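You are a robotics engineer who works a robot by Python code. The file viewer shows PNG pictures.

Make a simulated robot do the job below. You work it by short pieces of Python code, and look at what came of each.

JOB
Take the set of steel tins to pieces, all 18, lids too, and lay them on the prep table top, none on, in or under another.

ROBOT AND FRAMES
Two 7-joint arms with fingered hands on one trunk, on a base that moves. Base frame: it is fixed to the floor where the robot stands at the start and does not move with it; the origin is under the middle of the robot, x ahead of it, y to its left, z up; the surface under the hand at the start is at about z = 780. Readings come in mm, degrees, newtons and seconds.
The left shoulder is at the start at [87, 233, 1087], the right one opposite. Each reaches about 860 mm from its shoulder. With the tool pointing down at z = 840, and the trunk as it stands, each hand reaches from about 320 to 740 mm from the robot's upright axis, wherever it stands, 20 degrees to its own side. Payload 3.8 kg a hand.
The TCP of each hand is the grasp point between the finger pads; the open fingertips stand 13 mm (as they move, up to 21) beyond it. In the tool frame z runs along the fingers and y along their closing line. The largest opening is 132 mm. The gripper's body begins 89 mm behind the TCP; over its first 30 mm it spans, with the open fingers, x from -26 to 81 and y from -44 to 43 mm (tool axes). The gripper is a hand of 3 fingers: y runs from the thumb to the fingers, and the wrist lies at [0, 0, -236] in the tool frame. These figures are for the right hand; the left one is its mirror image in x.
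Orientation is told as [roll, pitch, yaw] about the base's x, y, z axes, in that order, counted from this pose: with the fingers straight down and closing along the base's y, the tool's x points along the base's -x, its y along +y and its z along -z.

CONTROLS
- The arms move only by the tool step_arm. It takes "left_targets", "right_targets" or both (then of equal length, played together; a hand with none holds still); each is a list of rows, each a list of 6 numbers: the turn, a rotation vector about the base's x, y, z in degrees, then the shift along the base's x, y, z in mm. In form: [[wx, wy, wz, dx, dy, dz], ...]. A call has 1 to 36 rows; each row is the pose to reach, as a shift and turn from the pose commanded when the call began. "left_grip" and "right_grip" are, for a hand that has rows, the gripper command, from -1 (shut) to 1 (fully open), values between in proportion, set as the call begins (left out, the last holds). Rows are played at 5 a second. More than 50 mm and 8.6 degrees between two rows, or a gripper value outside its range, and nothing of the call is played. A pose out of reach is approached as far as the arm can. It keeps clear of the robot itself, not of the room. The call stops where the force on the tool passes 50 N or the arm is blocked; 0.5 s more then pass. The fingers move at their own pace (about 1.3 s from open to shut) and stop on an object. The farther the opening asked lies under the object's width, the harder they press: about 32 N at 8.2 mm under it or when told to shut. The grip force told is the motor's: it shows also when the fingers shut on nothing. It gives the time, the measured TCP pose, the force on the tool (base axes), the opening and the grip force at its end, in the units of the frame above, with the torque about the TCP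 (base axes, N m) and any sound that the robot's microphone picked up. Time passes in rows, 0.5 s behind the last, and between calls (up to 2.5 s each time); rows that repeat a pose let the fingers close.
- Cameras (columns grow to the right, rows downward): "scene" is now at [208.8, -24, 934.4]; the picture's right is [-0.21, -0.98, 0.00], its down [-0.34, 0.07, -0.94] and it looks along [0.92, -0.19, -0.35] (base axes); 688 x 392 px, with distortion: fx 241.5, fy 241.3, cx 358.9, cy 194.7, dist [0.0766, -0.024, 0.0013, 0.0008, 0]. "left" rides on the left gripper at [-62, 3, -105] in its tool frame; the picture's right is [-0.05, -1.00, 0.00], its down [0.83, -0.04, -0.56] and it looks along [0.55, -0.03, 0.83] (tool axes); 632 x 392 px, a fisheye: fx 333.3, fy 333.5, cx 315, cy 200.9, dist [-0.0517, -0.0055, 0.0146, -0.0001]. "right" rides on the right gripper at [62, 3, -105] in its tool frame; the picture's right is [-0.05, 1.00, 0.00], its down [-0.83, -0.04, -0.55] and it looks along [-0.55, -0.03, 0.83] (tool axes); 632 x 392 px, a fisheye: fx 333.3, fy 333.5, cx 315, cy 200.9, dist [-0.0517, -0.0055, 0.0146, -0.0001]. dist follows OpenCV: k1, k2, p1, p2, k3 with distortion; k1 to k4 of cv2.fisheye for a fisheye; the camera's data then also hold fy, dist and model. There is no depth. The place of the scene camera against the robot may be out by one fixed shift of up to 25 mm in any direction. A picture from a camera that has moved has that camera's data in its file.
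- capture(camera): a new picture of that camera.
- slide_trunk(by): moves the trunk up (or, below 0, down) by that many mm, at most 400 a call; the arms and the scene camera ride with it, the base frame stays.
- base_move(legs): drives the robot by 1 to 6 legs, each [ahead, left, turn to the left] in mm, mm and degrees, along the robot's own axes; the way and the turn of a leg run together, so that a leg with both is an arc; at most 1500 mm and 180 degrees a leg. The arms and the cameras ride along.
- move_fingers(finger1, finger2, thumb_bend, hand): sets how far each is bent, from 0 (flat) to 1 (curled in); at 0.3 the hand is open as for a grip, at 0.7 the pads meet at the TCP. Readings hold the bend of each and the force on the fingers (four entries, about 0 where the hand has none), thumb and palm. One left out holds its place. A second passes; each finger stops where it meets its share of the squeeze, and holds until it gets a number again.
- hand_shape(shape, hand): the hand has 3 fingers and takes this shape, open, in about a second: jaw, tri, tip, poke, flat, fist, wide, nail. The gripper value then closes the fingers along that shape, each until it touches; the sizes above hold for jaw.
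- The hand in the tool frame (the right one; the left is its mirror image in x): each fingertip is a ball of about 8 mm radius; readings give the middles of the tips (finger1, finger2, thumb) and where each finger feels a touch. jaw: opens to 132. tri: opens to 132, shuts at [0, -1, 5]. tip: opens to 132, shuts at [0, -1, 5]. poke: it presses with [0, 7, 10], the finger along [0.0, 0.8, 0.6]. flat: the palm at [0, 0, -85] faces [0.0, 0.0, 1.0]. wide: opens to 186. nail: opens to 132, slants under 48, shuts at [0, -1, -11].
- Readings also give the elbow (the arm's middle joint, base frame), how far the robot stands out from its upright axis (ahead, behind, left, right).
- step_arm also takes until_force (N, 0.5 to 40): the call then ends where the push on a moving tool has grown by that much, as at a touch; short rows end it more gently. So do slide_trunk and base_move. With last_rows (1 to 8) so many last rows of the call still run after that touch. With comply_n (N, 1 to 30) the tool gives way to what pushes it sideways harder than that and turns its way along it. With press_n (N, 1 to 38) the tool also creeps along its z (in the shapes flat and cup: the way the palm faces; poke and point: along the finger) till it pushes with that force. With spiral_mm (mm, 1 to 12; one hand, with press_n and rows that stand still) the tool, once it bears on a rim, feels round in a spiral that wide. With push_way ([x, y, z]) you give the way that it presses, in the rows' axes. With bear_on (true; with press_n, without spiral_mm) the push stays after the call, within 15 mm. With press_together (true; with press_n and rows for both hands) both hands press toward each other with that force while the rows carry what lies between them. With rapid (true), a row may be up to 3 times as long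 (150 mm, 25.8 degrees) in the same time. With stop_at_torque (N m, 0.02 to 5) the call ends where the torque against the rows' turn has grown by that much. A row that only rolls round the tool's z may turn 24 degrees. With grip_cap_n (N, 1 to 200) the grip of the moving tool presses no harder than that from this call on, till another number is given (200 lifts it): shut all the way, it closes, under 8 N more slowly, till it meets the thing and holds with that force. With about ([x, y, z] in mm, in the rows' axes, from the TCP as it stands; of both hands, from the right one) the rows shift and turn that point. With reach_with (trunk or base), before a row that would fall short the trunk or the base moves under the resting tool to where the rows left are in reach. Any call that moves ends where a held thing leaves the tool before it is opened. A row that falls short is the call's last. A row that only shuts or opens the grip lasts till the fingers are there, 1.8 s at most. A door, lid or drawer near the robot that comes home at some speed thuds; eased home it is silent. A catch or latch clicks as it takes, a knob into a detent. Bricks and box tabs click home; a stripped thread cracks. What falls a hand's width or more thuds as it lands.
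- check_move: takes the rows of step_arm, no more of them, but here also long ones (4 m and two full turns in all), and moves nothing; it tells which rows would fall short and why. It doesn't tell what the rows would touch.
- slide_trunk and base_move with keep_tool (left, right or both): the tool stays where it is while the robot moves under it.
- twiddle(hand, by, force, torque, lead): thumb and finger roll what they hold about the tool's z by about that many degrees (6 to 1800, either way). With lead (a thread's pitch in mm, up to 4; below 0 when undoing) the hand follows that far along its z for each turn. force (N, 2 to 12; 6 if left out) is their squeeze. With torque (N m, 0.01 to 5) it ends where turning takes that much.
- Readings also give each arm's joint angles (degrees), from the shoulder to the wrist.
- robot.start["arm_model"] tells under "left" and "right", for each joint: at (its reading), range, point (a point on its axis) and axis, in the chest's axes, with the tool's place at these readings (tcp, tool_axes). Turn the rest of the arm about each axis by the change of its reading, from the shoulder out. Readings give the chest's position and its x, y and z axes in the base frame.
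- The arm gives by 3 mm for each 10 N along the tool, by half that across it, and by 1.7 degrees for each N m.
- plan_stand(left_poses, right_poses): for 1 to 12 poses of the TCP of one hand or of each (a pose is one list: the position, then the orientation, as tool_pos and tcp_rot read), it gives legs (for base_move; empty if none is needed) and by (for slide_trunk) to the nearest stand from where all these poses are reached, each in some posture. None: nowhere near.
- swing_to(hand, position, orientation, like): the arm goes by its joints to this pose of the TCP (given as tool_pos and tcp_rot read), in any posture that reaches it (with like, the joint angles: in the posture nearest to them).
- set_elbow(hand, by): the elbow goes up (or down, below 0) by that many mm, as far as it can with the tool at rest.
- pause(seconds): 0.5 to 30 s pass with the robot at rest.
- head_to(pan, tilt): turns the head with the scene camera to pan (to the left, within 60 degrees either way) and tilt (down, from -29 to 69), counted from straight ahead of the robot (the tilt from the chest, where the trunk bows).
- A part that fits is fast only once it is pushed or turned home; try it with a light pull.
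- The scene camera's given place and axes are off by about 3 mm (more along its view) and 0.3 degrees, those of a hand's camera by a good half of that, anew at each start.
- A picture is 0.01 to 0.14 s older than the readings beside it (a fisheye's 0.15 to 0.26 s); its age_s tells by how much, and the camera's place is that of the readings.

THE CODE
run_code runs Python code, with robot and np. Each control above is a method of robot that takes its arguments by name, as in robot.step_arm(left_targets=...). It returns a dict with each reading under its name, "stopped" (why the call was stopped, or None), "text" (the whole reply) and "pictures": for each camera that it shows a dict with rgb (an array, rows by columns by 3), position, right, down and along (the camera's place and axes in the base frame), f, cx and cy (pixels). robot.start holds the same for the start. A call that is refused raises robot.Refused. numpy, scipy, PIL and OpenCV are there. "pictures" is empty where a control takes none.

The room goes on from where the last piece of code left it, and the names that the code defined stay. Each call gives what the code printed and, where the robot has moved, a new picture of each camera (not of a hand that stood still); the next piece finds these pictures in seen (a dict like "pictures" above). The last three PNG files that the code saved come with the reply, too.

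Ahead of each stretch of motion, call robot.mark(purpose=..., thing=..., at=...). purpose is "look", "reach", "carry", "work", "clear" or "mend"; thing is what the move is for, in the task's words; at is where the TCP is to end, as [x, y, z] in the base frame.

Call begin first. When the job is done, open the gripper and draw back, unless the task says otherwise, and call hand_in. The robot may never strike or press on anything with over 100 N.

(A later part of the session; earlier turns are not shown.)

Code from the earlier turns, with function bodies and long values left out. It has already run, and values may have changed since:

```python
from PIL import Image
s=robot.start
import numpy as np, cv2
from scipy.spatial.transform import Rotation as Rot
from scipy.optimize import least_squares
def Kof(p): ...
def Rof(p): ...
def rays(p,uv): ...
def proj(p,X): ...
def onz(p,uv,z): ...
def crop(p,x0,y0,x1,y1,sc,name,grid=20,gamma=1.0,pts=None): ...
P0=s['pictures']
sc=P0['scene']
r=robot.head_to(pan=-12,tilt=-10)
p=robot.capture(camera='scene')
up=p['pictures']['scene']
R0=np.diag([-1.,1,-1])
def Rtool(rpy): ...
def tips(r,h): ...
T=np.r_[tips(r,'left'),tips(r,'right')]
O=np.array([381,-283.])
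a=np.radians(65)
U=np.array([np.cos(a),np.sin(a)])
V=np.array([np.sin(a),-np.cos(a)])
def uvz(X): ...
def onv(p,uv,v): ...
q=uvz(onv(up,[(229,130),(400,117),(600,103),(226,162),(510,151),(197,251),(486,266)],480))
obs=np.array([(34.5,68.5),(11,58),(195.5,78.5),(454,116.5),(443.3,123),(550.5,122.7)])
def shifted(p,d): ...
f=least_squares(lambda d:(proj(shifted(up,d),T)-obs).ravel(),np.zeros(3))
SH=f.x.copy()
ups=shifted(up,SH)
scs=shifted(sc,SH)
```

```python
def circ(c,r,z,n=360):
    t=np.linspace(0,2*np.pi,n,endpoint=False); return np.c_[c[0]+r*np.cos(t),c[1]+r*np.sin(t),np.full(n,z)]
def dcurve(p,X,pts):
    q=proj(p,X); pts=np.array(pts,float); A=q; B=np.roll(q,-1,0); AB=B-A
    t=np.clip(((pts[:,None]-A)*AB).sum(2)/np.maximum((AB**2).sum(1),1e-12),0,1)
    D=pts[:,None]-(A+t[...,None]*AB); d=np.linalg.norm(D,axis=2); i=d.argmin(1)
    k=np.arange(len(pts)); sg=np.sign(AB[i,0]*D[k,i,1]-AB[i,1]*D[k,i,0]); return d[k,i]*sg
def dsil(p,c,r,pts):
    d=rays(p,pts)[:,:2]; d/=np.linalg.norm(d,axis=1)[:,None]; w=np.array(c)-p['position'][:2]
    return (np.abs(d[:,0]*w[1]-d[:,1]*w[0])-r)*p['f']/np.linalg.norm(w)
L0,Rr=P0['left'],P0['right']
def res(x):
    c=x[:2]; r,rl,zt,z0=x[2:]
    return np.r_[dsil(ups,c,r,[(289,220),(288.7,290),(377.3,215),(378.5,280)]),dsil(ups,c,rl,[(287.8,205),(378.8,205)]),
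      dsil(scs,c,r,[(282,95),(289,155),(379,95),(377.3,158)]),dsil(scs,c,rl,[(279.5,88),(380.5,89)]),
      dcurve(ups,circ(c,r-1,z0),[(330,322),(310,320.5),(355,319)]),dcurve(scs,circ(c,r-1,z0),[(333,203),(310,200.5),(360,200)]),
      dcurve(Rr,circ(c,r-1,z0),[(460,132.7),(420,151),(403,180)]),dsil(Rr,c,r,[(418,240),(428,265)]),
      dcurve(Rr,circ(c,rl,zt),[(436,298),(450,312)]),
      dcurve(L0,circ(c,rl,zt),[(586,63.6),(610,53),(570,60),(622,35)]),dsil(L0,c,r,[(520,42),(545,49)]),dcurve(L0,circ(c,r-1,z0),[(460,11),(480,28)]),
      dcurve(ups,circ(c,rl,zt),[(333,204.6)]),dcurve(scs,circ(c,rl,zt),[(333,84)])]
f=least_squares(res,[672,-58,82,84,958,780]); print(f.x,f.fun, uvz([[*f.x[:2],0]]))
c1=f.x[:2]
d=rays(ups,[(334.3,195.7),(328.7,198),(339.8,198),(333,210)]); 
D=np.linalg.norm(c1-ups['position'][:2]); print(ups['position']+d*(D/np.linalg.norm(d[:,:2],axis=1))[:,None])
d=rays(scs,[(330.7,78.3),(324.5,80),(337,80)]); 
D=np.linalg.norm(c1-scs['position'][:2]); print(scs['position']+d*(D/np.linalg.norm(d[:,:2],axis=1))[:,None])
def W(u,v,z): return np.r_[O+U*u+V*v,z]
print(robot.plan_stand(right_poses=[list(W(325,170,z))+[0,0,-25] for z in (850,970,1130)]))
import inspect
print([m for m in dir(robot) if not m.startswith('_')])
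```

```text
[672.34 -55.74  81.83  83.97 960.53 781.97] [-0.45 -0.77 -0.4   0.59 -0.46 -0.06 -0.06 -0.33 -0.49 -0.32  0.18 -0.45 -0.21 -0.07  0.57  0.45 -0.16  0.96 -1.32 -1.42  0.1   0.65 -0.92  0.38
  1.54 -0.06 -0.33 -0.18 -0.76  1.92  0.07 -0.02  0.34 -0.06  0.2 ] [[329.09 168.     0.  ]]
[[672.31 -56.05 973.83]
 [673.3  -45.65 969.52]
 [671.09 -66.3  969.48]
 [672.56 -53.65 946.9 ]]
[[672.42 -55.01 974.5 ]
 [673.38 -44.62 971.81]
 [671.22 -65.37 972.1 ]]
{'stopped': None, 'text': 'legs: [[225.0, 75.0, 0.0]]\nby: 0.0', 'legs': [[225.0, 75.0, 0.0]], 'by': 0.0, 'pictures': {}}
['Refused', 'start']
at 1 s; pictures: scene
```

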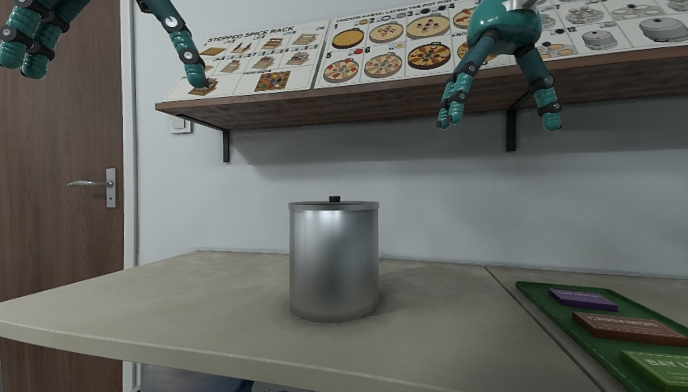

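```python
AM=s['arm_model']
def fk(h,q,chest,cax):
    m=AM[h]; Rm=np.eye(3); t=np.zeros(3); pts=[]
    for i in range(7):
        p=np.array(m['point'][i]); ax=np.array(m['axis'][i]); ax=ax/np.linalg.norm(ax)
        pts.append(Rm@p+t)
        th=np.radians(q[i]-m['at'][i]); Kx=np.array([[0,-ax[2],ax[1]],[ax[2],0,-ax[0]],[-ax[1],ax[0],0]])
        Ri=np.eye(3)+np.sin(th)*Kx+(1-np.cos(th))*Kx@Kx
        t=Rm@(p-Ri@p)+t; Rm=Rm@Ri
    C=np.array(cax).T
    return C@(Rm@np.array(m['tcp'])+t)+chest, C@Rm@np.array(m['tool_axes']).T, np.array(pts)@C.T+chest
p_,R_,pts=fk('right',s['right_joint angles'],np.array(s['chest position']),s['chest axes']); print(p_,R_,pts)
def ik(h,pos,Rt,chest,cax,q0=None):
    m=AM[h]; rg=np.array(m['range']); q0=np.clip(np.array(m['at'] if q0 is None else q0,float),rg[:,0]+1,rg[:,1]-1)
    def f(q):
        p,R,_=fk(h,q,chest,cax); return np.r_[p-pos,300*Rot.from_matrix(R@Rt.T).as_rotvec(),0.01*(q-q0)]
    o=least_squares(f,q0,bounds=(rg[:,0],rg[:,1]),max_nfev=60); return o.x,np.linalg.norm(o.fun[:6])
def cax_of(b): b=np.radians(b); return [[np.cos(b),0,-np.sin(b)],[0,1,0],[np.sin(b),0,np.cos(b)]]
for nm,ch,cx in [('now',np.array([40.5,0,1074.5]),cax_of(26.8)),('up',np.array([0,0,1181.]),cax_of(5))]:
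  print(nm)
  for z in (800,970,1130):
    print('z',z)
    for x in (350,450,550,650,720):
        row=[]
        for y in (200,100,0,-100,-200,-300,-400,-500):
            q,e=ik('right',np.array([x,y,z]),Rtool([0,0,20]),ch,cx)
            row.append('%5d'%fk('right',q,ch,cx)[2][3,2] if e<2 else '  (%d)'%e)
        print(x,' '.join('%7s'%a for a in row))
```

```text
[ 491.34 -252.32 1074.08] [[-1. -0.  0.]
 [-0.  1. -0.]
 [-0. -0. -1.]] [[  58.36 -173.6  1065.49]
 [  87.27 -233.6  1083.72]
 [ 149.11 -304.11 1107.26]
 [ 310.9  -449.04 1175.45]
 [ 382.36 -399.52 1224.28]
 [ 491.16 -252.2  1310.49]
 [ 491.23 -252.22 1255.43]]
now
z 800
350    1045    1208    1252    1030    1069    1130    1165    1173
450    1053    1042    1037    1042    1062    1096    1125    1138
550    (10)    1052    1047    1048    1056    1068    1082    1085
650    (70)    (26)    1056    1054    1054    1057    1059    1056
720   (115)    (74)    (41)    (20)     (9)    (11)    (25)    (50)
z 970
350    1159    1208    1195    1149    1153    1173    1177    1173
450    1153    1169    1165    1134    1135    1148    1162    1167
550    (17)    1151    1170    1132    1130    1132    1137    1139
650    (76)    (33)    1148    1142    1138    1137    1139     (9)
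720   (120)    (80)    (49)    (27)    (17)    (19)    (33)    (58)
z 1130
350    1250    1253    1249    1235    1223    1223    1245    1227
450     (4)    1237    1230    1228    1227    1228    1229    1232
550    (55)     (8)    1234    1232    1232    1232    1233    1235
650   (111)    (70)    (37)    (15)     (5)     (7)    (22)    (48)
720   (152)   (115)    (85)    (65)    (56)    (58)    (71)    (94)
up
z 800
350    1128    1178    1097    1106    1134    1175    1210    1226
450    1113    1113    1113    1119    1135    1155    1172    1175
550    (52)     (5)    1115    1119    1126    1133    1136    1128
650   (114)    (72)    (39)    (16)     (5)     (6)    (20)    (46)
720   (160)   (121)    (90)    (69)    (59)    (61)    (73)    (97)
z 970
350    1225    1225    1282    1218    1234    1262    1280    1286
450    1212    1214    1212    1214    1221    1235    1248    1252
550    (36)    1207    1209    1209    1211    1215    1217    1214
650    (98)    (56)    (23)    1203    1204    1203     (5)    (31)
720   (144)   (105)    (74)    (53)    (44)    (45)    (58)    (82)
z 1130
350    1316    1321    1319    1313    1305    1304    1304    1300
450    1295    1303    1301    1295    1290    1288    1289    1289
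550    (51)     (5)    1293    1289    1285    1282    1281    1282
650   (112)    (71)    (39)    (16)     (6)     (8)    (22)    (47)
720   (156)   (118)    (89)    (69)    (59)    (61)    (74)    (97)
at 1 s; pictures: none, as the robot has not moved
```

```python
crop(L0,270,110,480,392,4,'a.png',grid=20,gamma=0.8)
for nm,uv,zs in [('toeL',(330,133),(0,30)),('heel',(330,165),(0,50)),('kneeL',(336,172),(300,400,500)),('kneeR',(405,178),(300,400,500)),('thigh',(338,225),(500,600,700)),('chest',(365,286),(750,850,950))]:
    for z in zs: print(nm,onz(L0,[uv],z))
```

```text
toeL [[ 96.2 102.7   0. ]]
toeL [[108.27 104.8   30.  ]]
heel [[-45.71  92.35   0.  ]]
heel [[-19.76  96.28  50.  ]]
kneeL [[ 86.4  95.3 300. ]]
kneeL [[140.91 105.42 400.  ]]
kneeL [[195.41 115.55 500.  ]]
kneeR [[  78.86 -131.96  300.  ]]
kneeR [[134.19 -96.97 400.  ]]
kneeR [[189.52 -61.98 500.  ]]
thigh [[ 32.49  95.81 500.  ]]
thigh [[109.81 108.7  600.  ]]
thigh [[187.13 121.58 700.  ]]
chest [[ 65.17  54.86 750.  ]]
chest [[177.12  83.52 850.  ]]
chest [[289.07 112.17 950.  ]]
at 1 s; pictures: a.png
```

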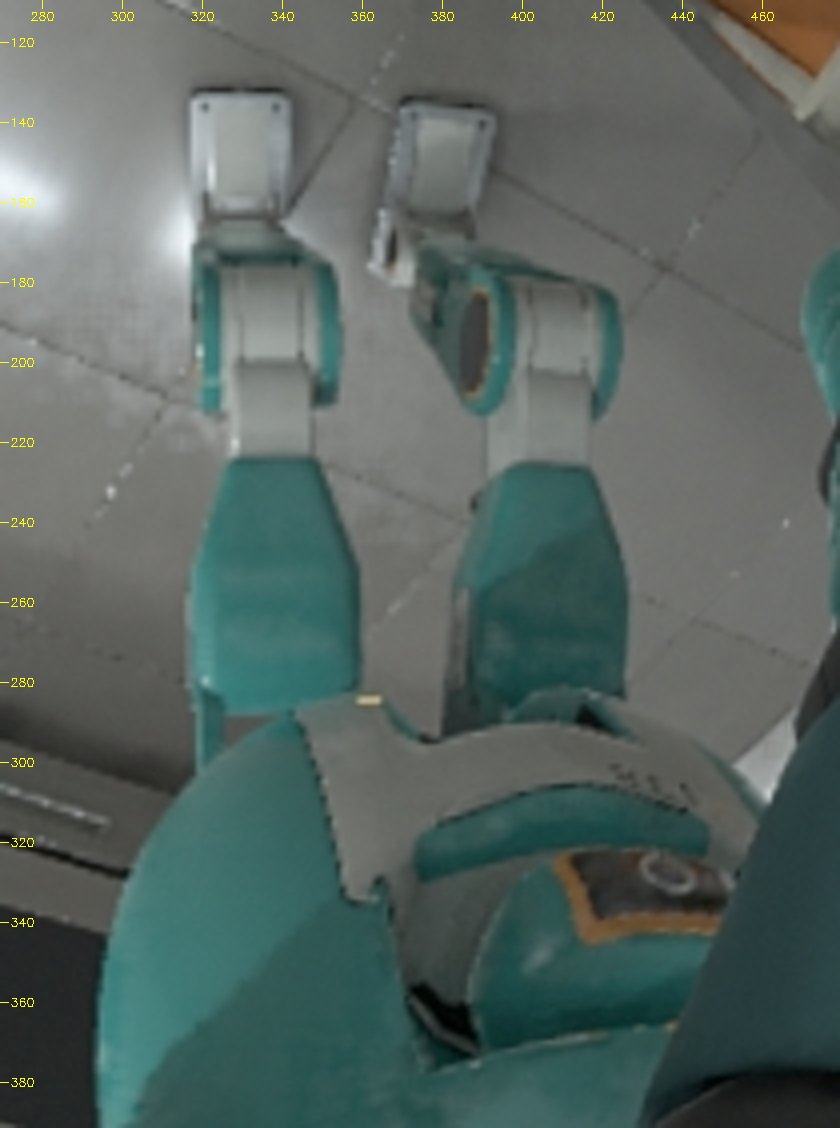

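```python
HEAD=-25.
ST={'r':r}
def upd(r):
    ST['r']=r; return r
def pose(h):
    r=ST['r']; return np.array(r[h+'_tool_pos'],float),Rot.from_euler('xyz',r[h+'_tcp_rot'],degrees=True)
def Y(yaw): return Rot.from_euler('z',yaw+HEAD,degrees=True)
def dense(p0,wps,rad):
    P=[np.array(p0,float)]+[np.array(w,float) for w in wps]
    if np.isscalar(rad): rad=[rad]*len(P)
    out=[P[0]]; idx=[0]
    for i in range(1,len(P)-1):
        a=P[i-1]-P[i]; b=P[i+1]-P[i]; la,lb=np.linalg.norm(a),np.linalg.norm(b)
        ra=min(rad[i-1],la*(0.5 if i>1 else 0.9)); rb=min(rad[i-1],lb*(0.5 if i<len(P)-2 else 0.9))
        A=P[i]+a/max(la,1e-9)*ra; B=P[i]+b/max(lb,1e-9)*rb
        out+=list(np.linspace(out[-1],A,30)[1:]); t=np.linspace(0,1,21)[1:,None]
        idx.append(len(out)+9); out+=list((1-t)**2*A+2*t*(1-t)*P[i]+t*t*B)
    out+=list(np.linspace(out[-1],P[-1],30)[1:]); idx.append(len(out)-1)
    return np.array(out),idx
def plan(h,wps,rot=None,rad=40,vmax=42,acc=14,wmax=7.8,turn=(0,None),n=None,start=None,v_end=0,v_start=0):
    p0,R0_=pose(h) if start is None else start
    D,idx=dense(p0,wps,rad); S=np.r_[0,np.cumsum(np.linalg.norm(np.diff(D,axis=0),axis=1))]+np.arange(len(D))*1e-6
    rv=np.zeros(3) if rot is None else (rot if isinstance(rot,np.ndarray) else np.degrees((rot*R0_.inv()).as_rotvec()))
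    s0=S[idx[turn[0]]]; s1=S[idx[-1 if turn[1] is None else turn[1]]]
    ss=np.linspace(0,S[-1],400); fr=np.clip((ss-s0)/max(s1-s0,1e-9),0,1); ds=ss[1]-ss[0]
    X=np.c_[[np.interp(ss,S,D[:,k]) for k in range(3)]].T
    v=np.minimum(vmax,wmax/np.maximum(np.gradient(fr,ds)*np.linalg.norm(rv),1e-9))
    kap=np.linalg.norm(np.gradient(np.gradient(X,ds,axis=0),ds,axis=0),axis=1)
    v=np.minimum(v,np.maximum(np.sqrt(acc*1.2/np.maximum(kap,1e-9)),8))
    v[0]=min(v[0],max(v_start,1e-3)); v[-1]=min(v[-1],max(v_end,1e-3))
    for i in range(1,400): v[i]=min(v[i],np.sqrt(v[i-1]**2+2*acc*ds))
    for i in range(398,-1,-1): v[i]=min(v[i],np.sqrt(v[i+1]**2+2*acc*ds))
    t=np.r_[0,np.cumsum(2*ds/(v[1:]+v[:-1]))]
    N=max(int(np.ceil(t[-1])),1,n or 0); sk=np.interp(np.arange(1,N+1)/N*t[-1],t,ss)
    Xk=np.c_[[np.interp(sk,S,D[:,k]) for k in range(3)]].T; fk_=np.interp(sk,ss,fr)
    return np.c_[fk_[:,None]*rv,Xk-p0]
def show(r,hs=('left','right')):
    print('t',r['clock'],'stopped',r['stopped'],'chest',r['chest position'],'rob',r['robot x, y, heading'])
    for h in hs:
        print(' ',h,'uvz',uvz(r[h+'_tool_pos'])[0],'rot',r[h+'_tcp_rot'],'F',r[h+'_contact_force'],'M',r[h+'_moment'],'w',r[h+'_gripper_width'],'gf',r[h+'_grasp_force'],'ff',r[h+'_finger forces'],'\n    q',r[h+'_joint angles'],'elb',uvz(r[h+'_elbow'])[0])
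    known=set(k for k in r.keys())
    ex=[l for l in r['text'].split('\n') if not l.startswith(('left_','right_','clock','chest','robot x','trunk travel','stands out','head pan'))]
    if ex: print('  extra:',ex)
def G(w): return float(np.clip(w/66.-1,-1,1))
def step(L=None,R=None,lg=None,rg=None,quiet=False,**kw):
    a={}
    if L is not None and R is not None:
        n=max(len(L),len(R)); L=np.r_[L,np.repeat(L[-1:],n-len(L),0)]; R=np.r_[R,np.repeat(R[-1:],n-len(R),0)]
    if L is not None: a['left_targets']=np.round(L,3).tolist()
    if R is not None: a['right_targets']=np.round(R,3).tolist()
    if lg is not None: a['left_grip']=lg
    if rg is not None: a['right_grip']=rg
    r=upd(robot.step_arm(**a,**kw))
    if not quiet: show(r,[h for h,x in (('left',L),('right',R)) if x is not None])
    return r
Lr=plan('left',[[385,230,1060]],rot=np.array([0,0,135.]))
Rw=plan('right',[[400,-190,1060]],rot=np.array([0,0,45.]),n=len(Lr))
print(len(Lr)); print(robot.check_move(left_targets=Lr.tolist(),right_targets=Rw.tolist())['text'])
tgt=W(430,-270,0)[:2]; print(tgt)
robot.mark(purpose="reach",thing="set of steel tins",at=[400,-190,1060])
r=step(L=Lr,R=Rw,lg=G(50),rg=G(50))
print(r['stands out'],r['left_fingertips'],r['right_fingertips'],r['right_bend'])
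```

```text
18
every row is in reach
left fingertips at the last pose, as now bent (base frame): [[324.0, 187.0, 1055.0], [341.0, 170.0, 1055.0], [438.0, 283.0, 1056.0]]
right fingertips at the last pose, as now bent (base frame): [[338.0, -146.0, 1055.0], [355.0, -129.0, 1055.0], [452.0, -243.0, 1056.0]]
[318.02 220.82]
t 5.3 stopped None chest [39.9, 0.6, 1075.7] rob [0.5, -3.5, 0.1]
  left uvz [ 466.23 -211.89 1059.2 ] rot [-0.1, 0.0, 135.2] F [0.3, -0.5, -0.6] M [0.01, 0.0, -0.04] w 49.1 gf 0.0 ff [0.0, 0.1, 0.0, 0.1, 0.1, 0.0] 
    q [146.9, 88.4, -86.8, 120.1, -56.3, 98.6, 109.4] elb [ 627.   -456.56 1237.  ]
  right uvz [  91.4   -23.09 1060.4 ] rot [-0.1, -0.2, 44.8] F [-0.1, -1.1, 0.4] M [0.0, 0.02, 0.03] w 49.7 gf 0.1 ff [0.1, 0.1, 0.0, 0.0, 0.0, 0.0] 
    q [129.3, 78.4, -64.3, 116.6, -59.7, 104.7, 118.5] elb [-193.3   -8.5 1205.9]
  extra: ["left joints allow a turn about the tool's z of: [290.0, -60.0]", "right joints allow a turn about the tool's z of: [60.0, -290.0]"]
[456.0, 280.0, 550.0, 520.0] [[-12.2, 33.1, 5.7], [11.4, 32.8, 5.1], [-0.2, -33.0, 3.6]] [[11.4, 33.1, 4.7], [-12.5, 32.9, 5.4], [-0.1, -34.2, 4.1]] [0.55, 0.55, 0.55]
at 5 s; pictures: scene, right, left
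```

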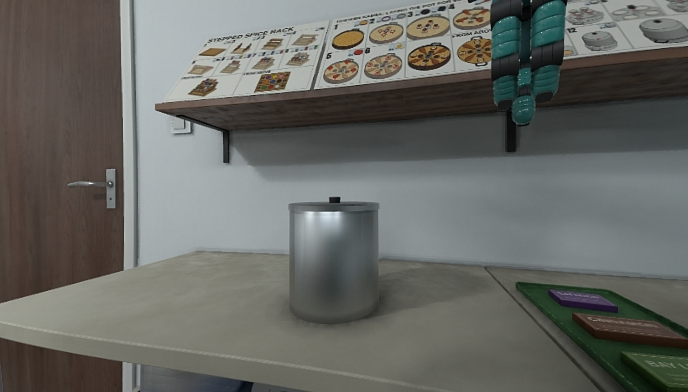

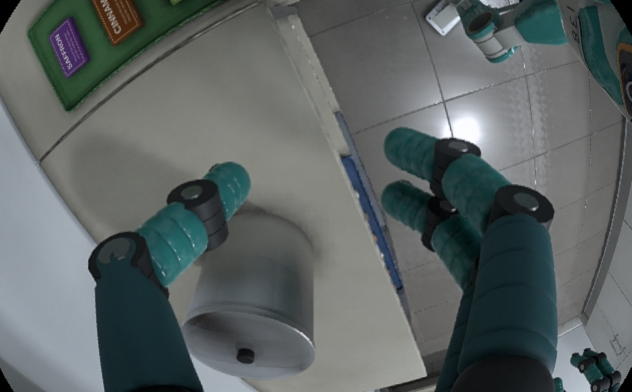

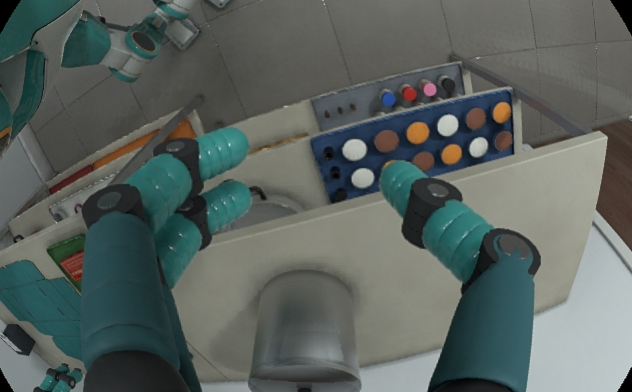

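```python
A1=dict(seen)
print(uvz(onz(A1['left'],[(606,138),(566,301),(400,190),(220,242),(592,220)],781)))
print(uvz(onz(A1['right'],[(266,4),(39,161),(422,375),(330,140)],781)))
robot.mark(purpose="reach",thing="set of steel tins",at=list(W(240,130,1060)))
r=upd(robot.base_move(legs=[[263,290,-25.1]])); show(r)
print(uvz([[*r['robot x, y, heading'][:2],0]]))
r=upd(robot.head_to(pan=-5,tilt=22)); print(r['head pan, tilt'])
```

```text
[[933.7   -8.4  781.  ]
 [948.87 464.09 781.  ]
 [526.97 -12.21 781.  ]
 [243.83   2.21 781.  ]
 [940.44 180.88 781.  ]]
[[  7.61  -1.23 781.  ]
 [  3.03 467.58 781.  ]
 [931.34   8.05 781.  ]
 [195.06  -0.96 781.  ]]
t 8.8 stopped None chest [355.9, 206.0, 1075.7] rob [318.7, 223.9, -25.1]
  left uvz [ 662.16  115.04 1060.4 ] rot [-0.1, 0.0, 109.8] F [-0.6, 0.6, -0.5] M [-0.02, 0.02, -0.01] w 49.1 gf 0.0 ff [0.0, 0.0, 0.1, 0.0, 0.1, 0.1] 
    q [146.8, 88.4, -86.8, 120.1, -56.2, 98.7, 109.2] elb [ 912.92  -34.11 1235.2 ]
  right uvz [ 241.54  127.57 1060.4 ] rot [0.0, -0.2, 19.5] F [-0.1, 0.5, -0.2] M [-0.02, 0.01, -0.03] w 49.7 gf 0.0 ff [0.0, 0.1, 0.0, 0.1, 0.0, 0.0] 
    q [129.3, 78.4, -64.3, 116.5, -59.7, 104.7, 118.4] elb [ -23.55   18.82 1207.9 ]
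[[ 433.08 -270.69    0.  ]]
[-5.0, 22.1]
at 10 s; pictures: scene, right, left
```

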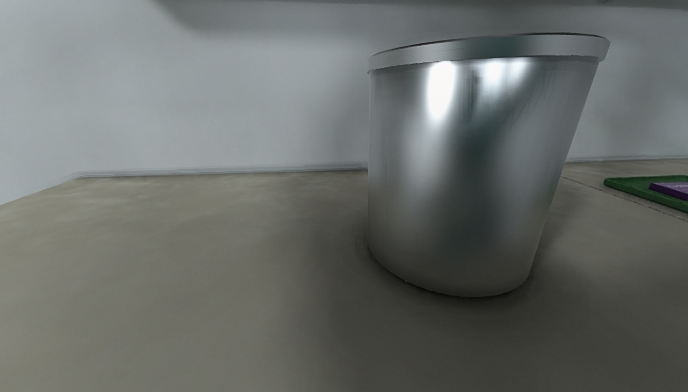

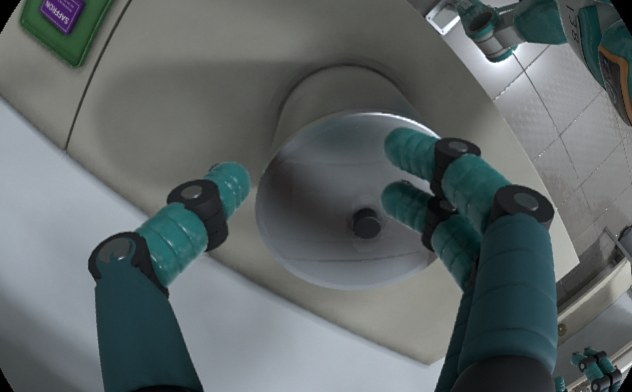

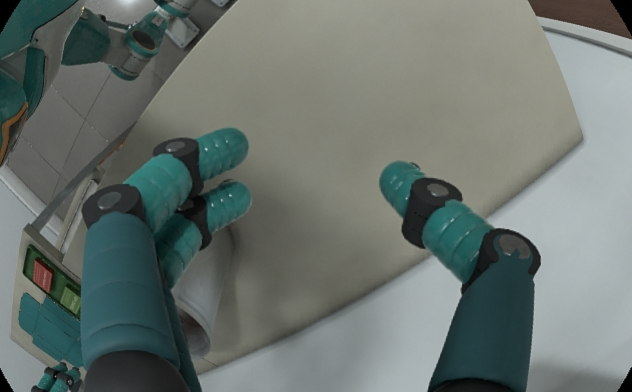

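```python
A2=dict(seen); p=A2['right']
def blob(p,uv,rad=25,thr=None):
    g=p['rgb'].astype(float).mean(2); x,y=int(uv[0]),int(uv[1]); sub=g[y-rad:y+rad,x-rad:x+rad]
    return sub
pts=np.r_[proj(p,circ(c1,84,960.5,90)),proj(p,circ(c1,10.5,974,24)),proj(p,circ(c1,82,781,90))]
crop(p,240,50,460,300,4,'a.png',grid=20,pts=pts,gamma=0.8)
print(uvz(onz(p,[(367,227)],974)))
print(uvz(onz(p,[(65,151),(428,365),(580,260),(132,1),(410,1)],781)))
print(uvz(onz(A2['left'],[(582,139),(530,1),(238,1),(138,120),(430,256)],781)))
crop(A1['right'],170,190,340,390,5,'b.png',grid=20,pts=np.r_[proj(A1['right'],circ(c1,84,960.5,90)),proj(A1['right'],circ(c1,10.5,974,24))],gamma=0.8)
```

```text
[[329.55 167.88 974.  ]]
[[  4.19 471.06 781.  ]
 [941.01 463.39 781.  ]
 [931.34  -9.75 781.  ]
 [  5.21 202.26 781.  ]
 [269.62  -2.82 781.  ]]
[[937.34 463.51 781.  ]
 [942.59 216.29 781.  ]
 [647.7    2.23 781.  ]
 [442.76   2.43 781.  ]
 [598.6  469.2  781.  ]]
at 10 s; pictures: a.png, b.png
```

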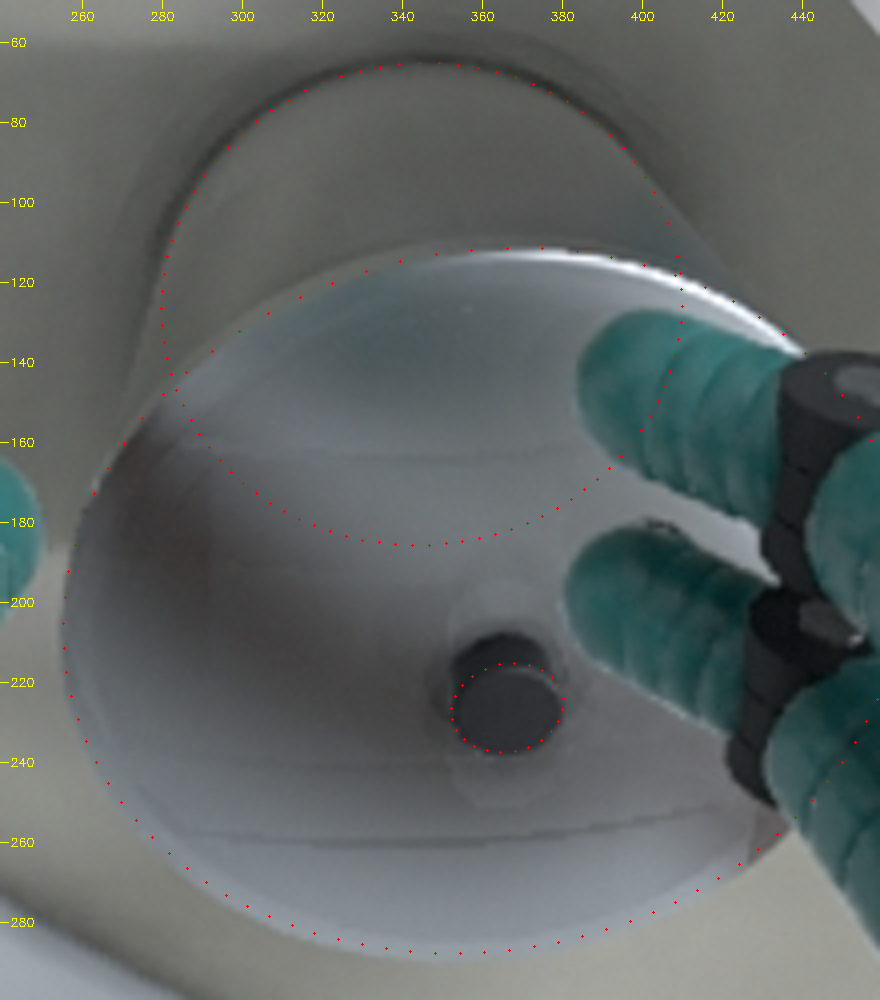

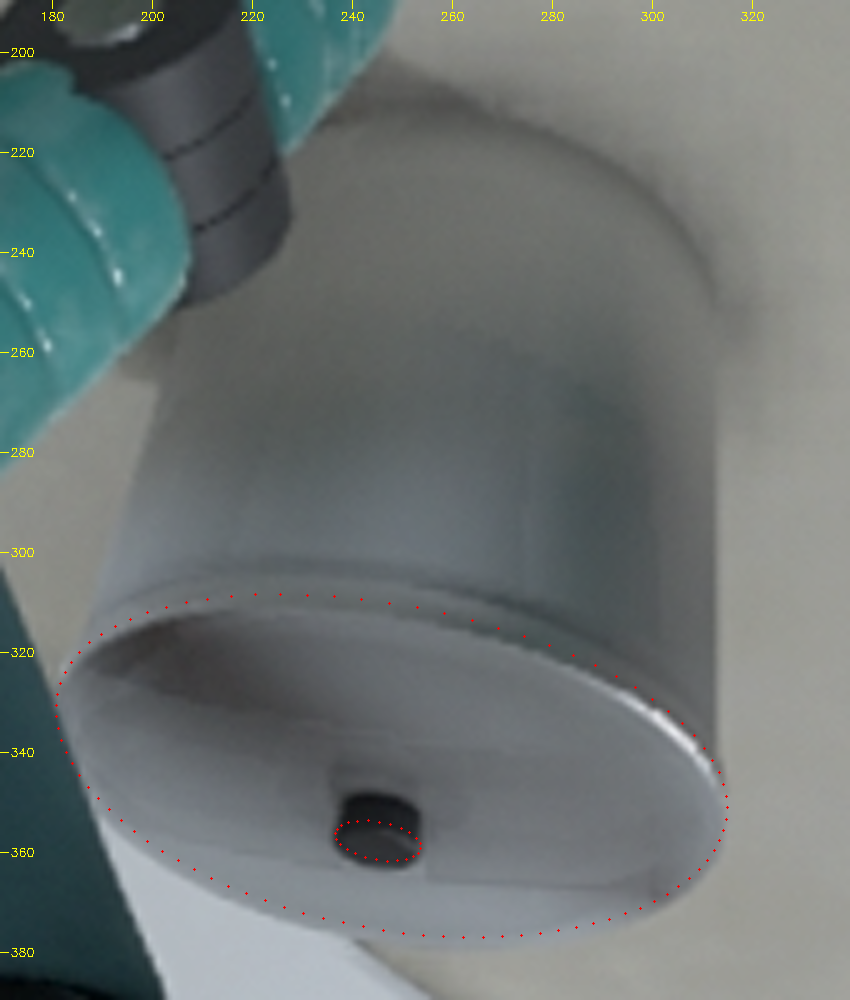

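```python
def tool_off(rot,off): return rot.as_matrix()@R0@np.array(off,float)
yaw=Y(45)
g=W(329.4,168,976)-tool_off(yaw,[0,1.5,0])
robot.mark(purpose="reach",thing="lid of the largest tin",at=list(g))
rows=plan('right',[g+[0,0,45],g],rot=yaw,rad=35,acc=10)
r=step(R=rows)
c=robot.capture(camera='right')['pictures']['right']; crop(c,150,60,480,330,3,'a.png',grid=20)
r=step(R=np.zeros((1,6)),rg=-1,grip_cap_n=20)
print(r['right_fingertips'],r['right_bend'])
```

```text
t 12.5 stopped None chest [355.7, 206.0, 1075.8] rob [318.8, 223.9, -25.1]
  right uvz [329.52 169.52 976.6 ] rot [-0.1, -0.2, 19.9] F [-0.7, 0.6, 3.3] M [0.15, 0.07, -0.05] w 49.7 gf 0.1 ff [1.9, 1.4, 0.0, 0.0, 0.0, 0.0] 
    q [123.3, 61.6, -70.1, 111.8, -71.8, 95.9, 124.3] elb [  43.2    89.09 1173.7 ]
  extra: ["right joints allow a turn about the tool's z of: [50.0, -300.0]"]
t 14.2 stopped None chest [355.8, 206.1, 1075.7] rob [318.9, 223.9, -25.1]
  right uvz [329.79 169.17 976.6 ] rot [0.0, -0.2, 19.9] F [-0.3, 1.8, 3.4] M [0.07, -0.05, 0.01] w 19.7 gf 0.2 ff [0.0, 3.9, 0.0, 0.0, 0.2, 0.1] 
    q [123.3, 61.6, -70.0, 111.8, -71.7, 95.9, 124.3] elb [  43.81   88.03 1172.9 ]
  extra: ["right joints allow a turn about the tool's z of: [50.0, -300.0]"]
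[[11.5, 20.6, 4.8], [-11.6, 13.8, 5.7], [0.4, -19.9, 3.5]] [0.63, 0.66, 0.63]
at 14 s; pictures: scene, right, a.png
```

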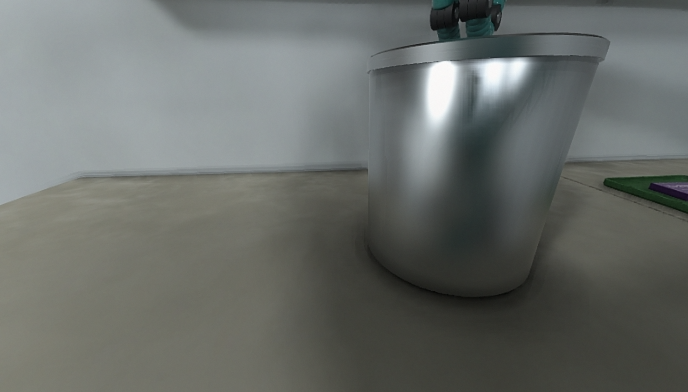

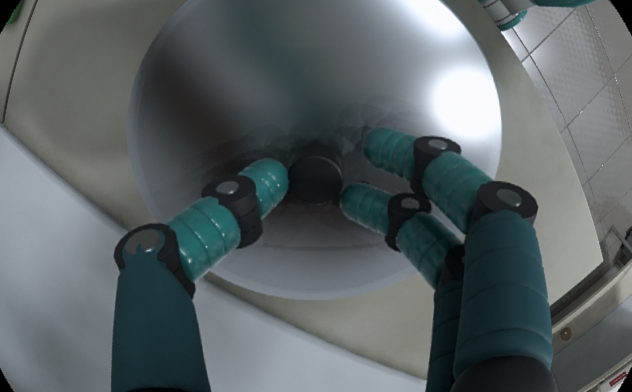

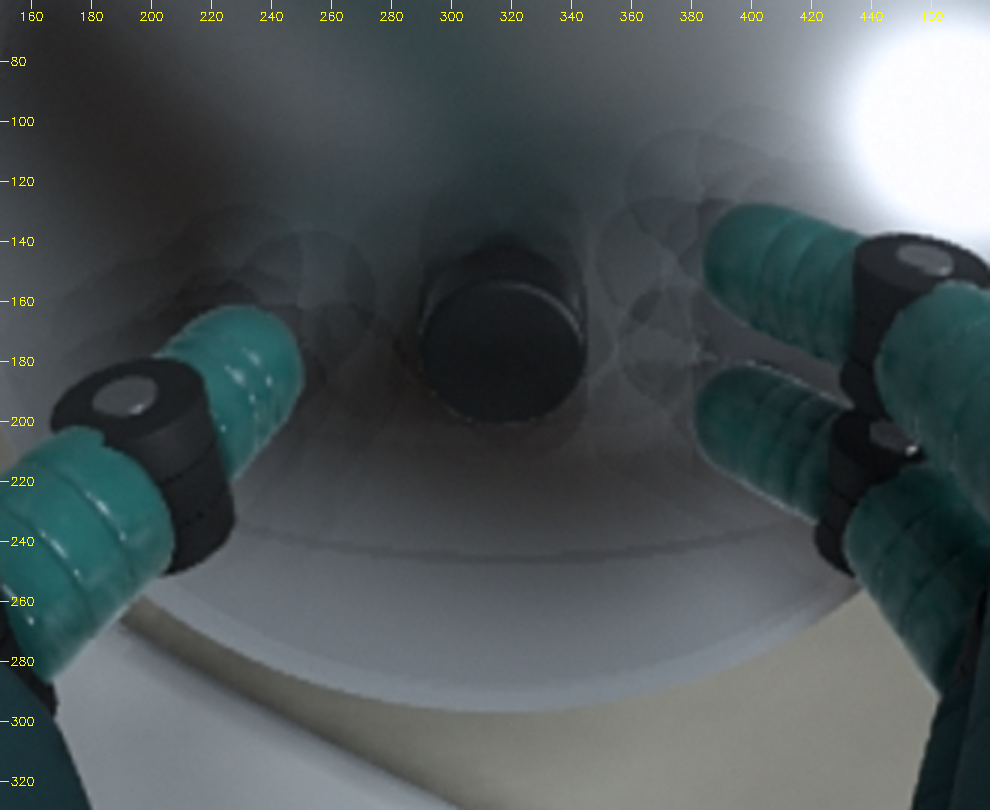

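```python
r=step(R=np.array([[0,0,0,0,0,1.5]]*3),rg=-1)
print(r['right_fingertips'],r['right_bend'])
```

```text
t 15.3 stopped None chest [355.9, 206.0, 1075.7] rob [318.8, 223.9, -25.1]
  right uvz [329.21 169.34 976.3 ] rot [-0.2, 0.0, 20.1] F [-0.5, 1.8, -0.4] M [0.0, -0.03, -0.01] w 15.6 gf 13.8 ff [7.3, 8.2, 0.0, 0.0, 12.6, 0.0] 
    q [123.3, 61.6, -70.1, 111.9, -71.8, 96.0, 124.3] elb [  43.81   88.03 1172.9 ]
  extra: ["right joints allow a turn about the tool's z of: [50.0, -300.0]"]
[[11.8, 11.2, 4.8], [-12.3, 12.0, 5.0], [0.4, -17.2, 1.7]] [0.69, 0.67, 0.64]
at 15 s; pictures: scene, right
```

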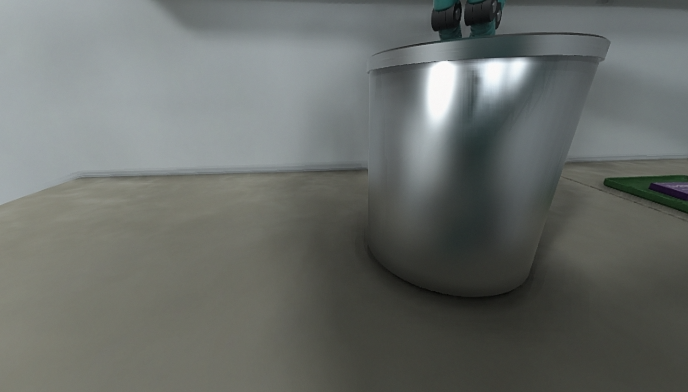

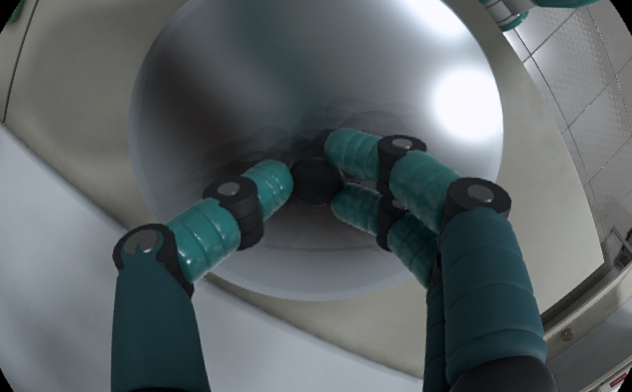

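```python
robot.mark(purpose="carry",thing="lid of the largest tin",at=list(W(329,169,1004)))
r=step(R=np.array([[0,0,0,0,0,z] for z in (2,5,9,14,20,25,28)],float))
print(r['right_fingertips'],r['right_bend'])
```

```text
t 17.0 stopped stopped in row 6 (right hand): the held thing left the tool; the commanded pose is now the measured one chest [355.9, 205.9, 1075.7] rob [318.8, 223.9, -25.1]
  right uvz [328.59 170.84 995.5 ] rot [-0.2, 0.0, 20.1] F [-0.4, -0.4, 0.2] M [0.0, 0.01, 0.04] w 0.2 gf 4.3 ff [0.0, 0.1, 0.0, 0.1, 0.1, 0.1] 
    q [124.9, 61.7, -69.0, 110.4, -70.1, 97.9, 123.8] elb [  45.25   82.84 1179.5 ]
  extra: ["right joints allow a turn about the tool's z of: [50.0, -300.0]", 'stopped in row 6 (right hand): the held thing left the tool; the commanded pose is now the measured one']
[[12.1, 3.4, 4.4], [-12.0, 5.0, 5.0], [0.1, -9.7, 4.5]] [0.71, 0.71, 0.7]
at 17 s; pictures: scene, right
```

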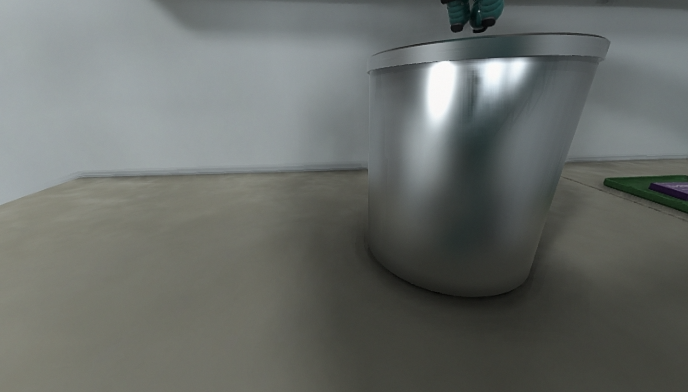

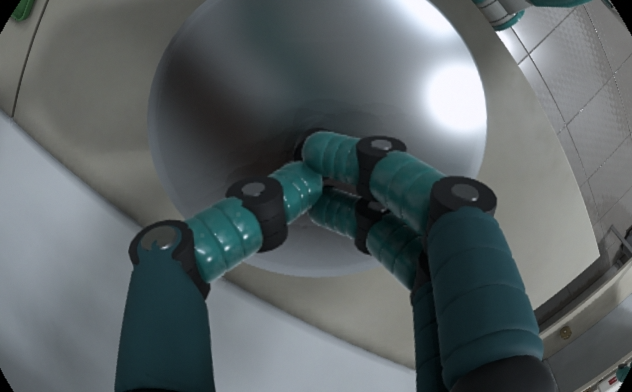

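```python
A3=dict(seen)
crop(A3['scene'],420,0,530,60,10,'a.png',grid=10,gamma=0.7)
pts=np.r_[proj(c,circ(c1,10.5,974,24)),proj(c,circ(c1,10.5,961,24)),proj(c,circ(c1,84,960.5,90))]
crop(c,260,110,380,220,8,'b.png',grid=10,gamma=0.55,pts=pts)
d=np.abs(A3['scene']['rgb'].astype(int)-A2['scene']['rgb'].astype(int)).max(2)
Image.fromarray(np.clip(d*4,0,255).astype(np.uint8)).resize((1376,784)).save('c.png')
print(c['position'],A3['scene']['position'])
```

```text
[ 612.7  -76.6 1081. ] [505.4 124.6 932.5]
at 17 s; pictures: a.png, b.png, c.png
```

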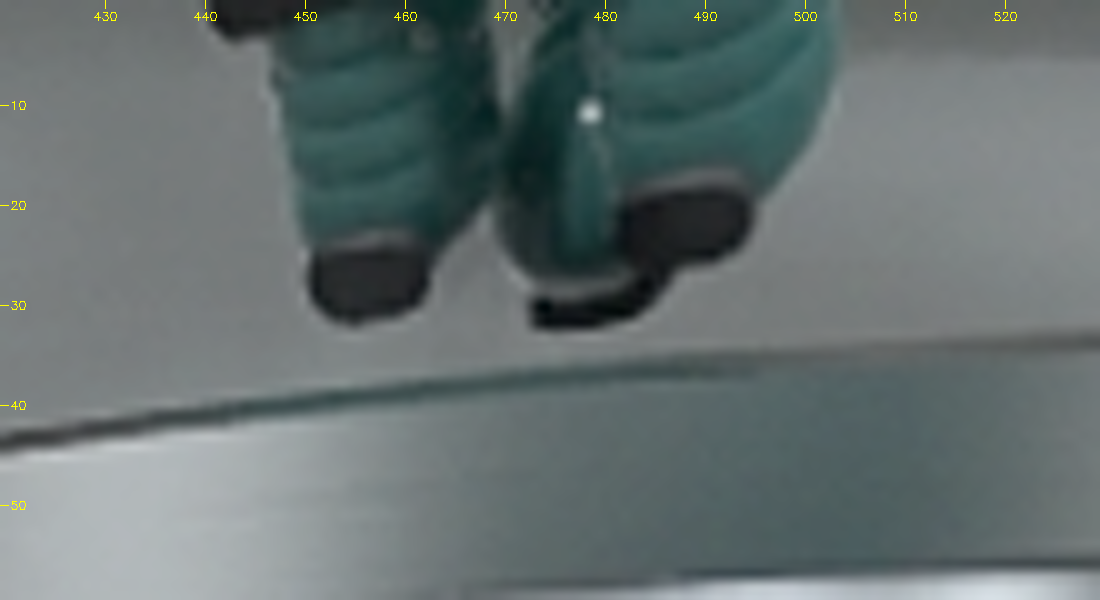

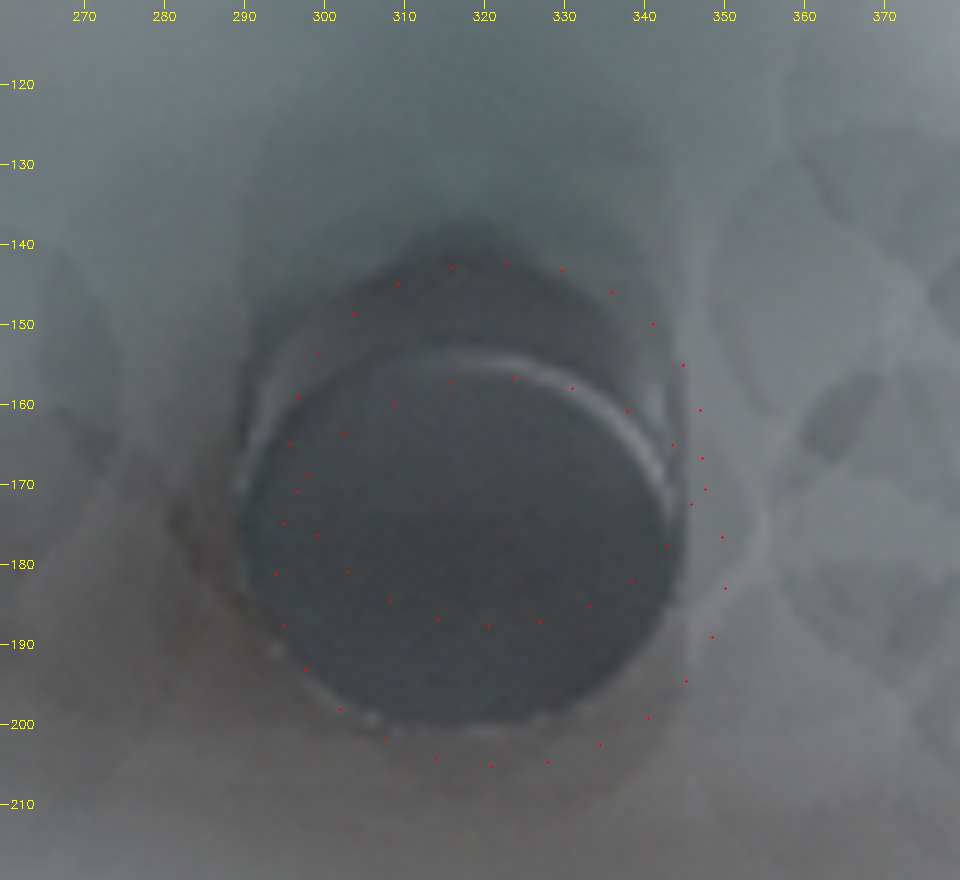

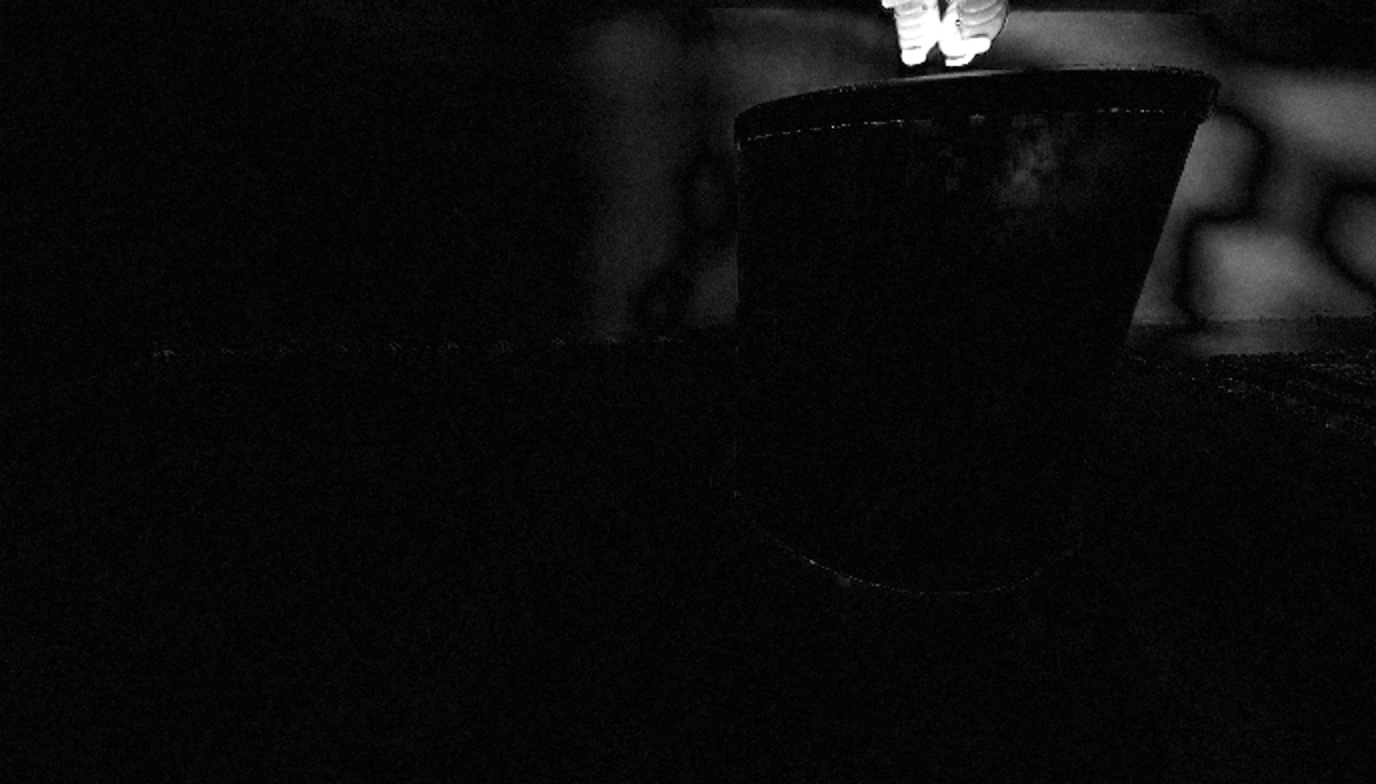

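```python
def tilt(rot,ax=0,ay=0):
    Rm=rot.as_matrix()@R0
    return Rot.from_rotvec(np.radians(Rm@np.array([ax,ay,0.])))*rot
yawt=tilt(Y(45),-3)
print(tool_off(yawt,[0,-18,4]),tool_off(yawt,[0,14,5]))
print(uvz(onz(c,[(317,177)],973.5)))
g=W(329.3,169.5,973)-tool_off(yawt,[0,0.5,4.5])
robot.mark(purpose="mend",thing="lid of the largest tin",at=list(g))
rows=plan('right',[g],rot=yawt,acc=4)
rows=np.r_[rows[:1]*np.array([1,1,1,1,1,0]),rows]
r=step(R=rows,rg=G(34)); print(r['right_fingertips'])
r=step(R=np.zeros((3,6)),press_n=4); print(r['right_fingertips'])
r=step(R=np.zeros((6,6)),rg=-1,press_n=4,grip_cap_n=12); print(r['right_fingertips'],r['right_bend'])
print(uvz(tips(r,'right')))
```

```text
[  6.08 -16.69  -4.94] [-4.87 13.38 -4.26]
[[326.37 167.87 973.5 ]]
t 18.5 stopped None chest [355.8, 206.0, 1075.8] rob [318.8, 223.9, -25.1]
  right uvz [327.96 169.03 978.2 ] rot [2.7, -0.2, 20.1] F [0.3, 0.6, 2.3] M [-0.05, -0.04, 0.0] w 34.5 gf 0.1 ff [0.0, 0.1, 0.1, 0.1, 2.4, 0.0] 
    q [122.0, 62.5, -68.9, 110.8, -70.1, 95.4, 122.6] elb [  39.95   85.2  1171.1 ]
  extra: ["right joints allow a turn about the tool's z of: [50.0, -300.0]"]
[[11.9, 24.3, 5.5], [-11.3, 25.0, 6.1], [0.2, -25.4, 3.9]]
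t 19.4 stopped None chest [355.7, 206.0, 1075.8] rob [318.8, 223.9, -25.1]
  right uvz [327.73 169.25 978.4 ] rot [2.4, -0.2, 20.0] F [0.6, -2.0, 6.3] M [-0.16, -0.05, -0.01] w 33.1 gf 0.1 ff [0.0, 0.0, 0.0, 0.0, 5.6, 0.0] 
    q [122.0, 62.5, -68.9, 110.9, -70.3, 95.4, 122.6] elb [  39.95   85.2  1171.1 ]
  extra: ["right joints allow a turn about the tool's z of: [50.0, -300.0]"]
[[11.9, 24.3, 5.5], [-11.3, 25.0, 6.1], [0.2, -25.4, 3.9]]
t 21.3 stopped None chest [355.8, 205.7, 1075.7] rob [318.8, 223.9, -25.1]
  right uvz [328.26 169.67 978.6 ] rot [2.6, -0.2, 20.2] F [-0.1, -2.4, 4.1] M [-0.09, 0.0, 0.06] w 11.4 gf 11.9 ff [4.2, 6.2, 0.0, 0.0, 14.7, 0.0] 
    q [122.0, 62.5, -68.9, 110.8, -70.2, 95.5, 122.6] elb [  39.95   85.2  1171.1 ]
  extra: ["right joints allow a turn about the tool's z of: [50.0, -300.0]"]
[[11.6, 11.5, 5.3], [-12.1, 13.4, 5.1], [0.8, -17.0, 3.5]] [0.68, 0.66, 0.66]
[[328.31 153.18 973.79]
 [346.45 168.54 974.16]
 [315.85 181.05 974.33]]
at 21 s; pictures: scene, right
```

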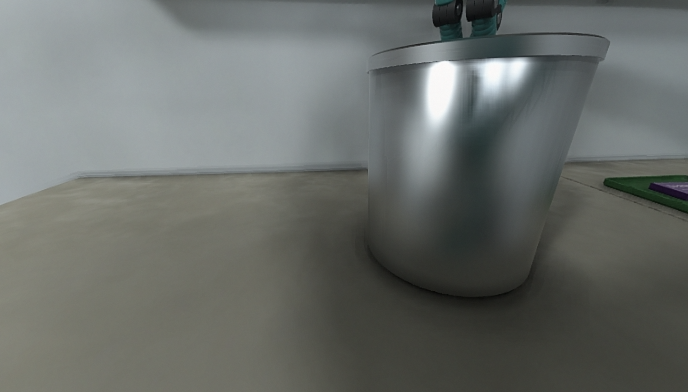

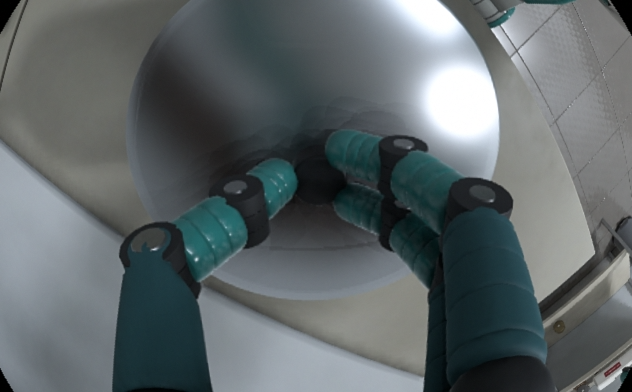

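```python
robot.mark(purpose="carry",thing="lid of the largest tin",at=list(W(329,169,984)))
r=step(R=np.array([[0,0,0,0,0,z] for z in (1.5,3,4.5,5,5,5)],float))
print(r['right_fingertips'],r['right_bend']); print(uvz(tips(r,'right')))
```

```text
t 23.0 stopped None chest [355.9, 205.8, 1075.7] rob [318.8, 224.0, -25.1]
  right uvz [328.26 171.32 982.7 ] rot [2.7, -0.1, 20.1] F [1.1, -1.9, 2.6] M [0.0, 0.02, 0.0] w 10.7 gf 5.4 ff [0.0, 1.8, 0.0, 0.0, 4.3, 0.0] 
    q [122.4, 62.6, -68.6, 110.4, -69.7, 95.9, 122.4] elb [  36.54   84.03 1171.7 ]
  extra: ["right joints allow a turn about the tool's z of: [50.0, -300.0]"]
[[12.1, 9.8, 3.9], [-11.8, 12.6, 4.2], [-0.3, -13.4, 2.4]] [0.69, 0.68, 0.66]
[[326.73 155.72 979.24]
 [345.65 170.6  979.12]
 [319.11 180.94 979.67]]
at 23 s; pictures: scene, right
```

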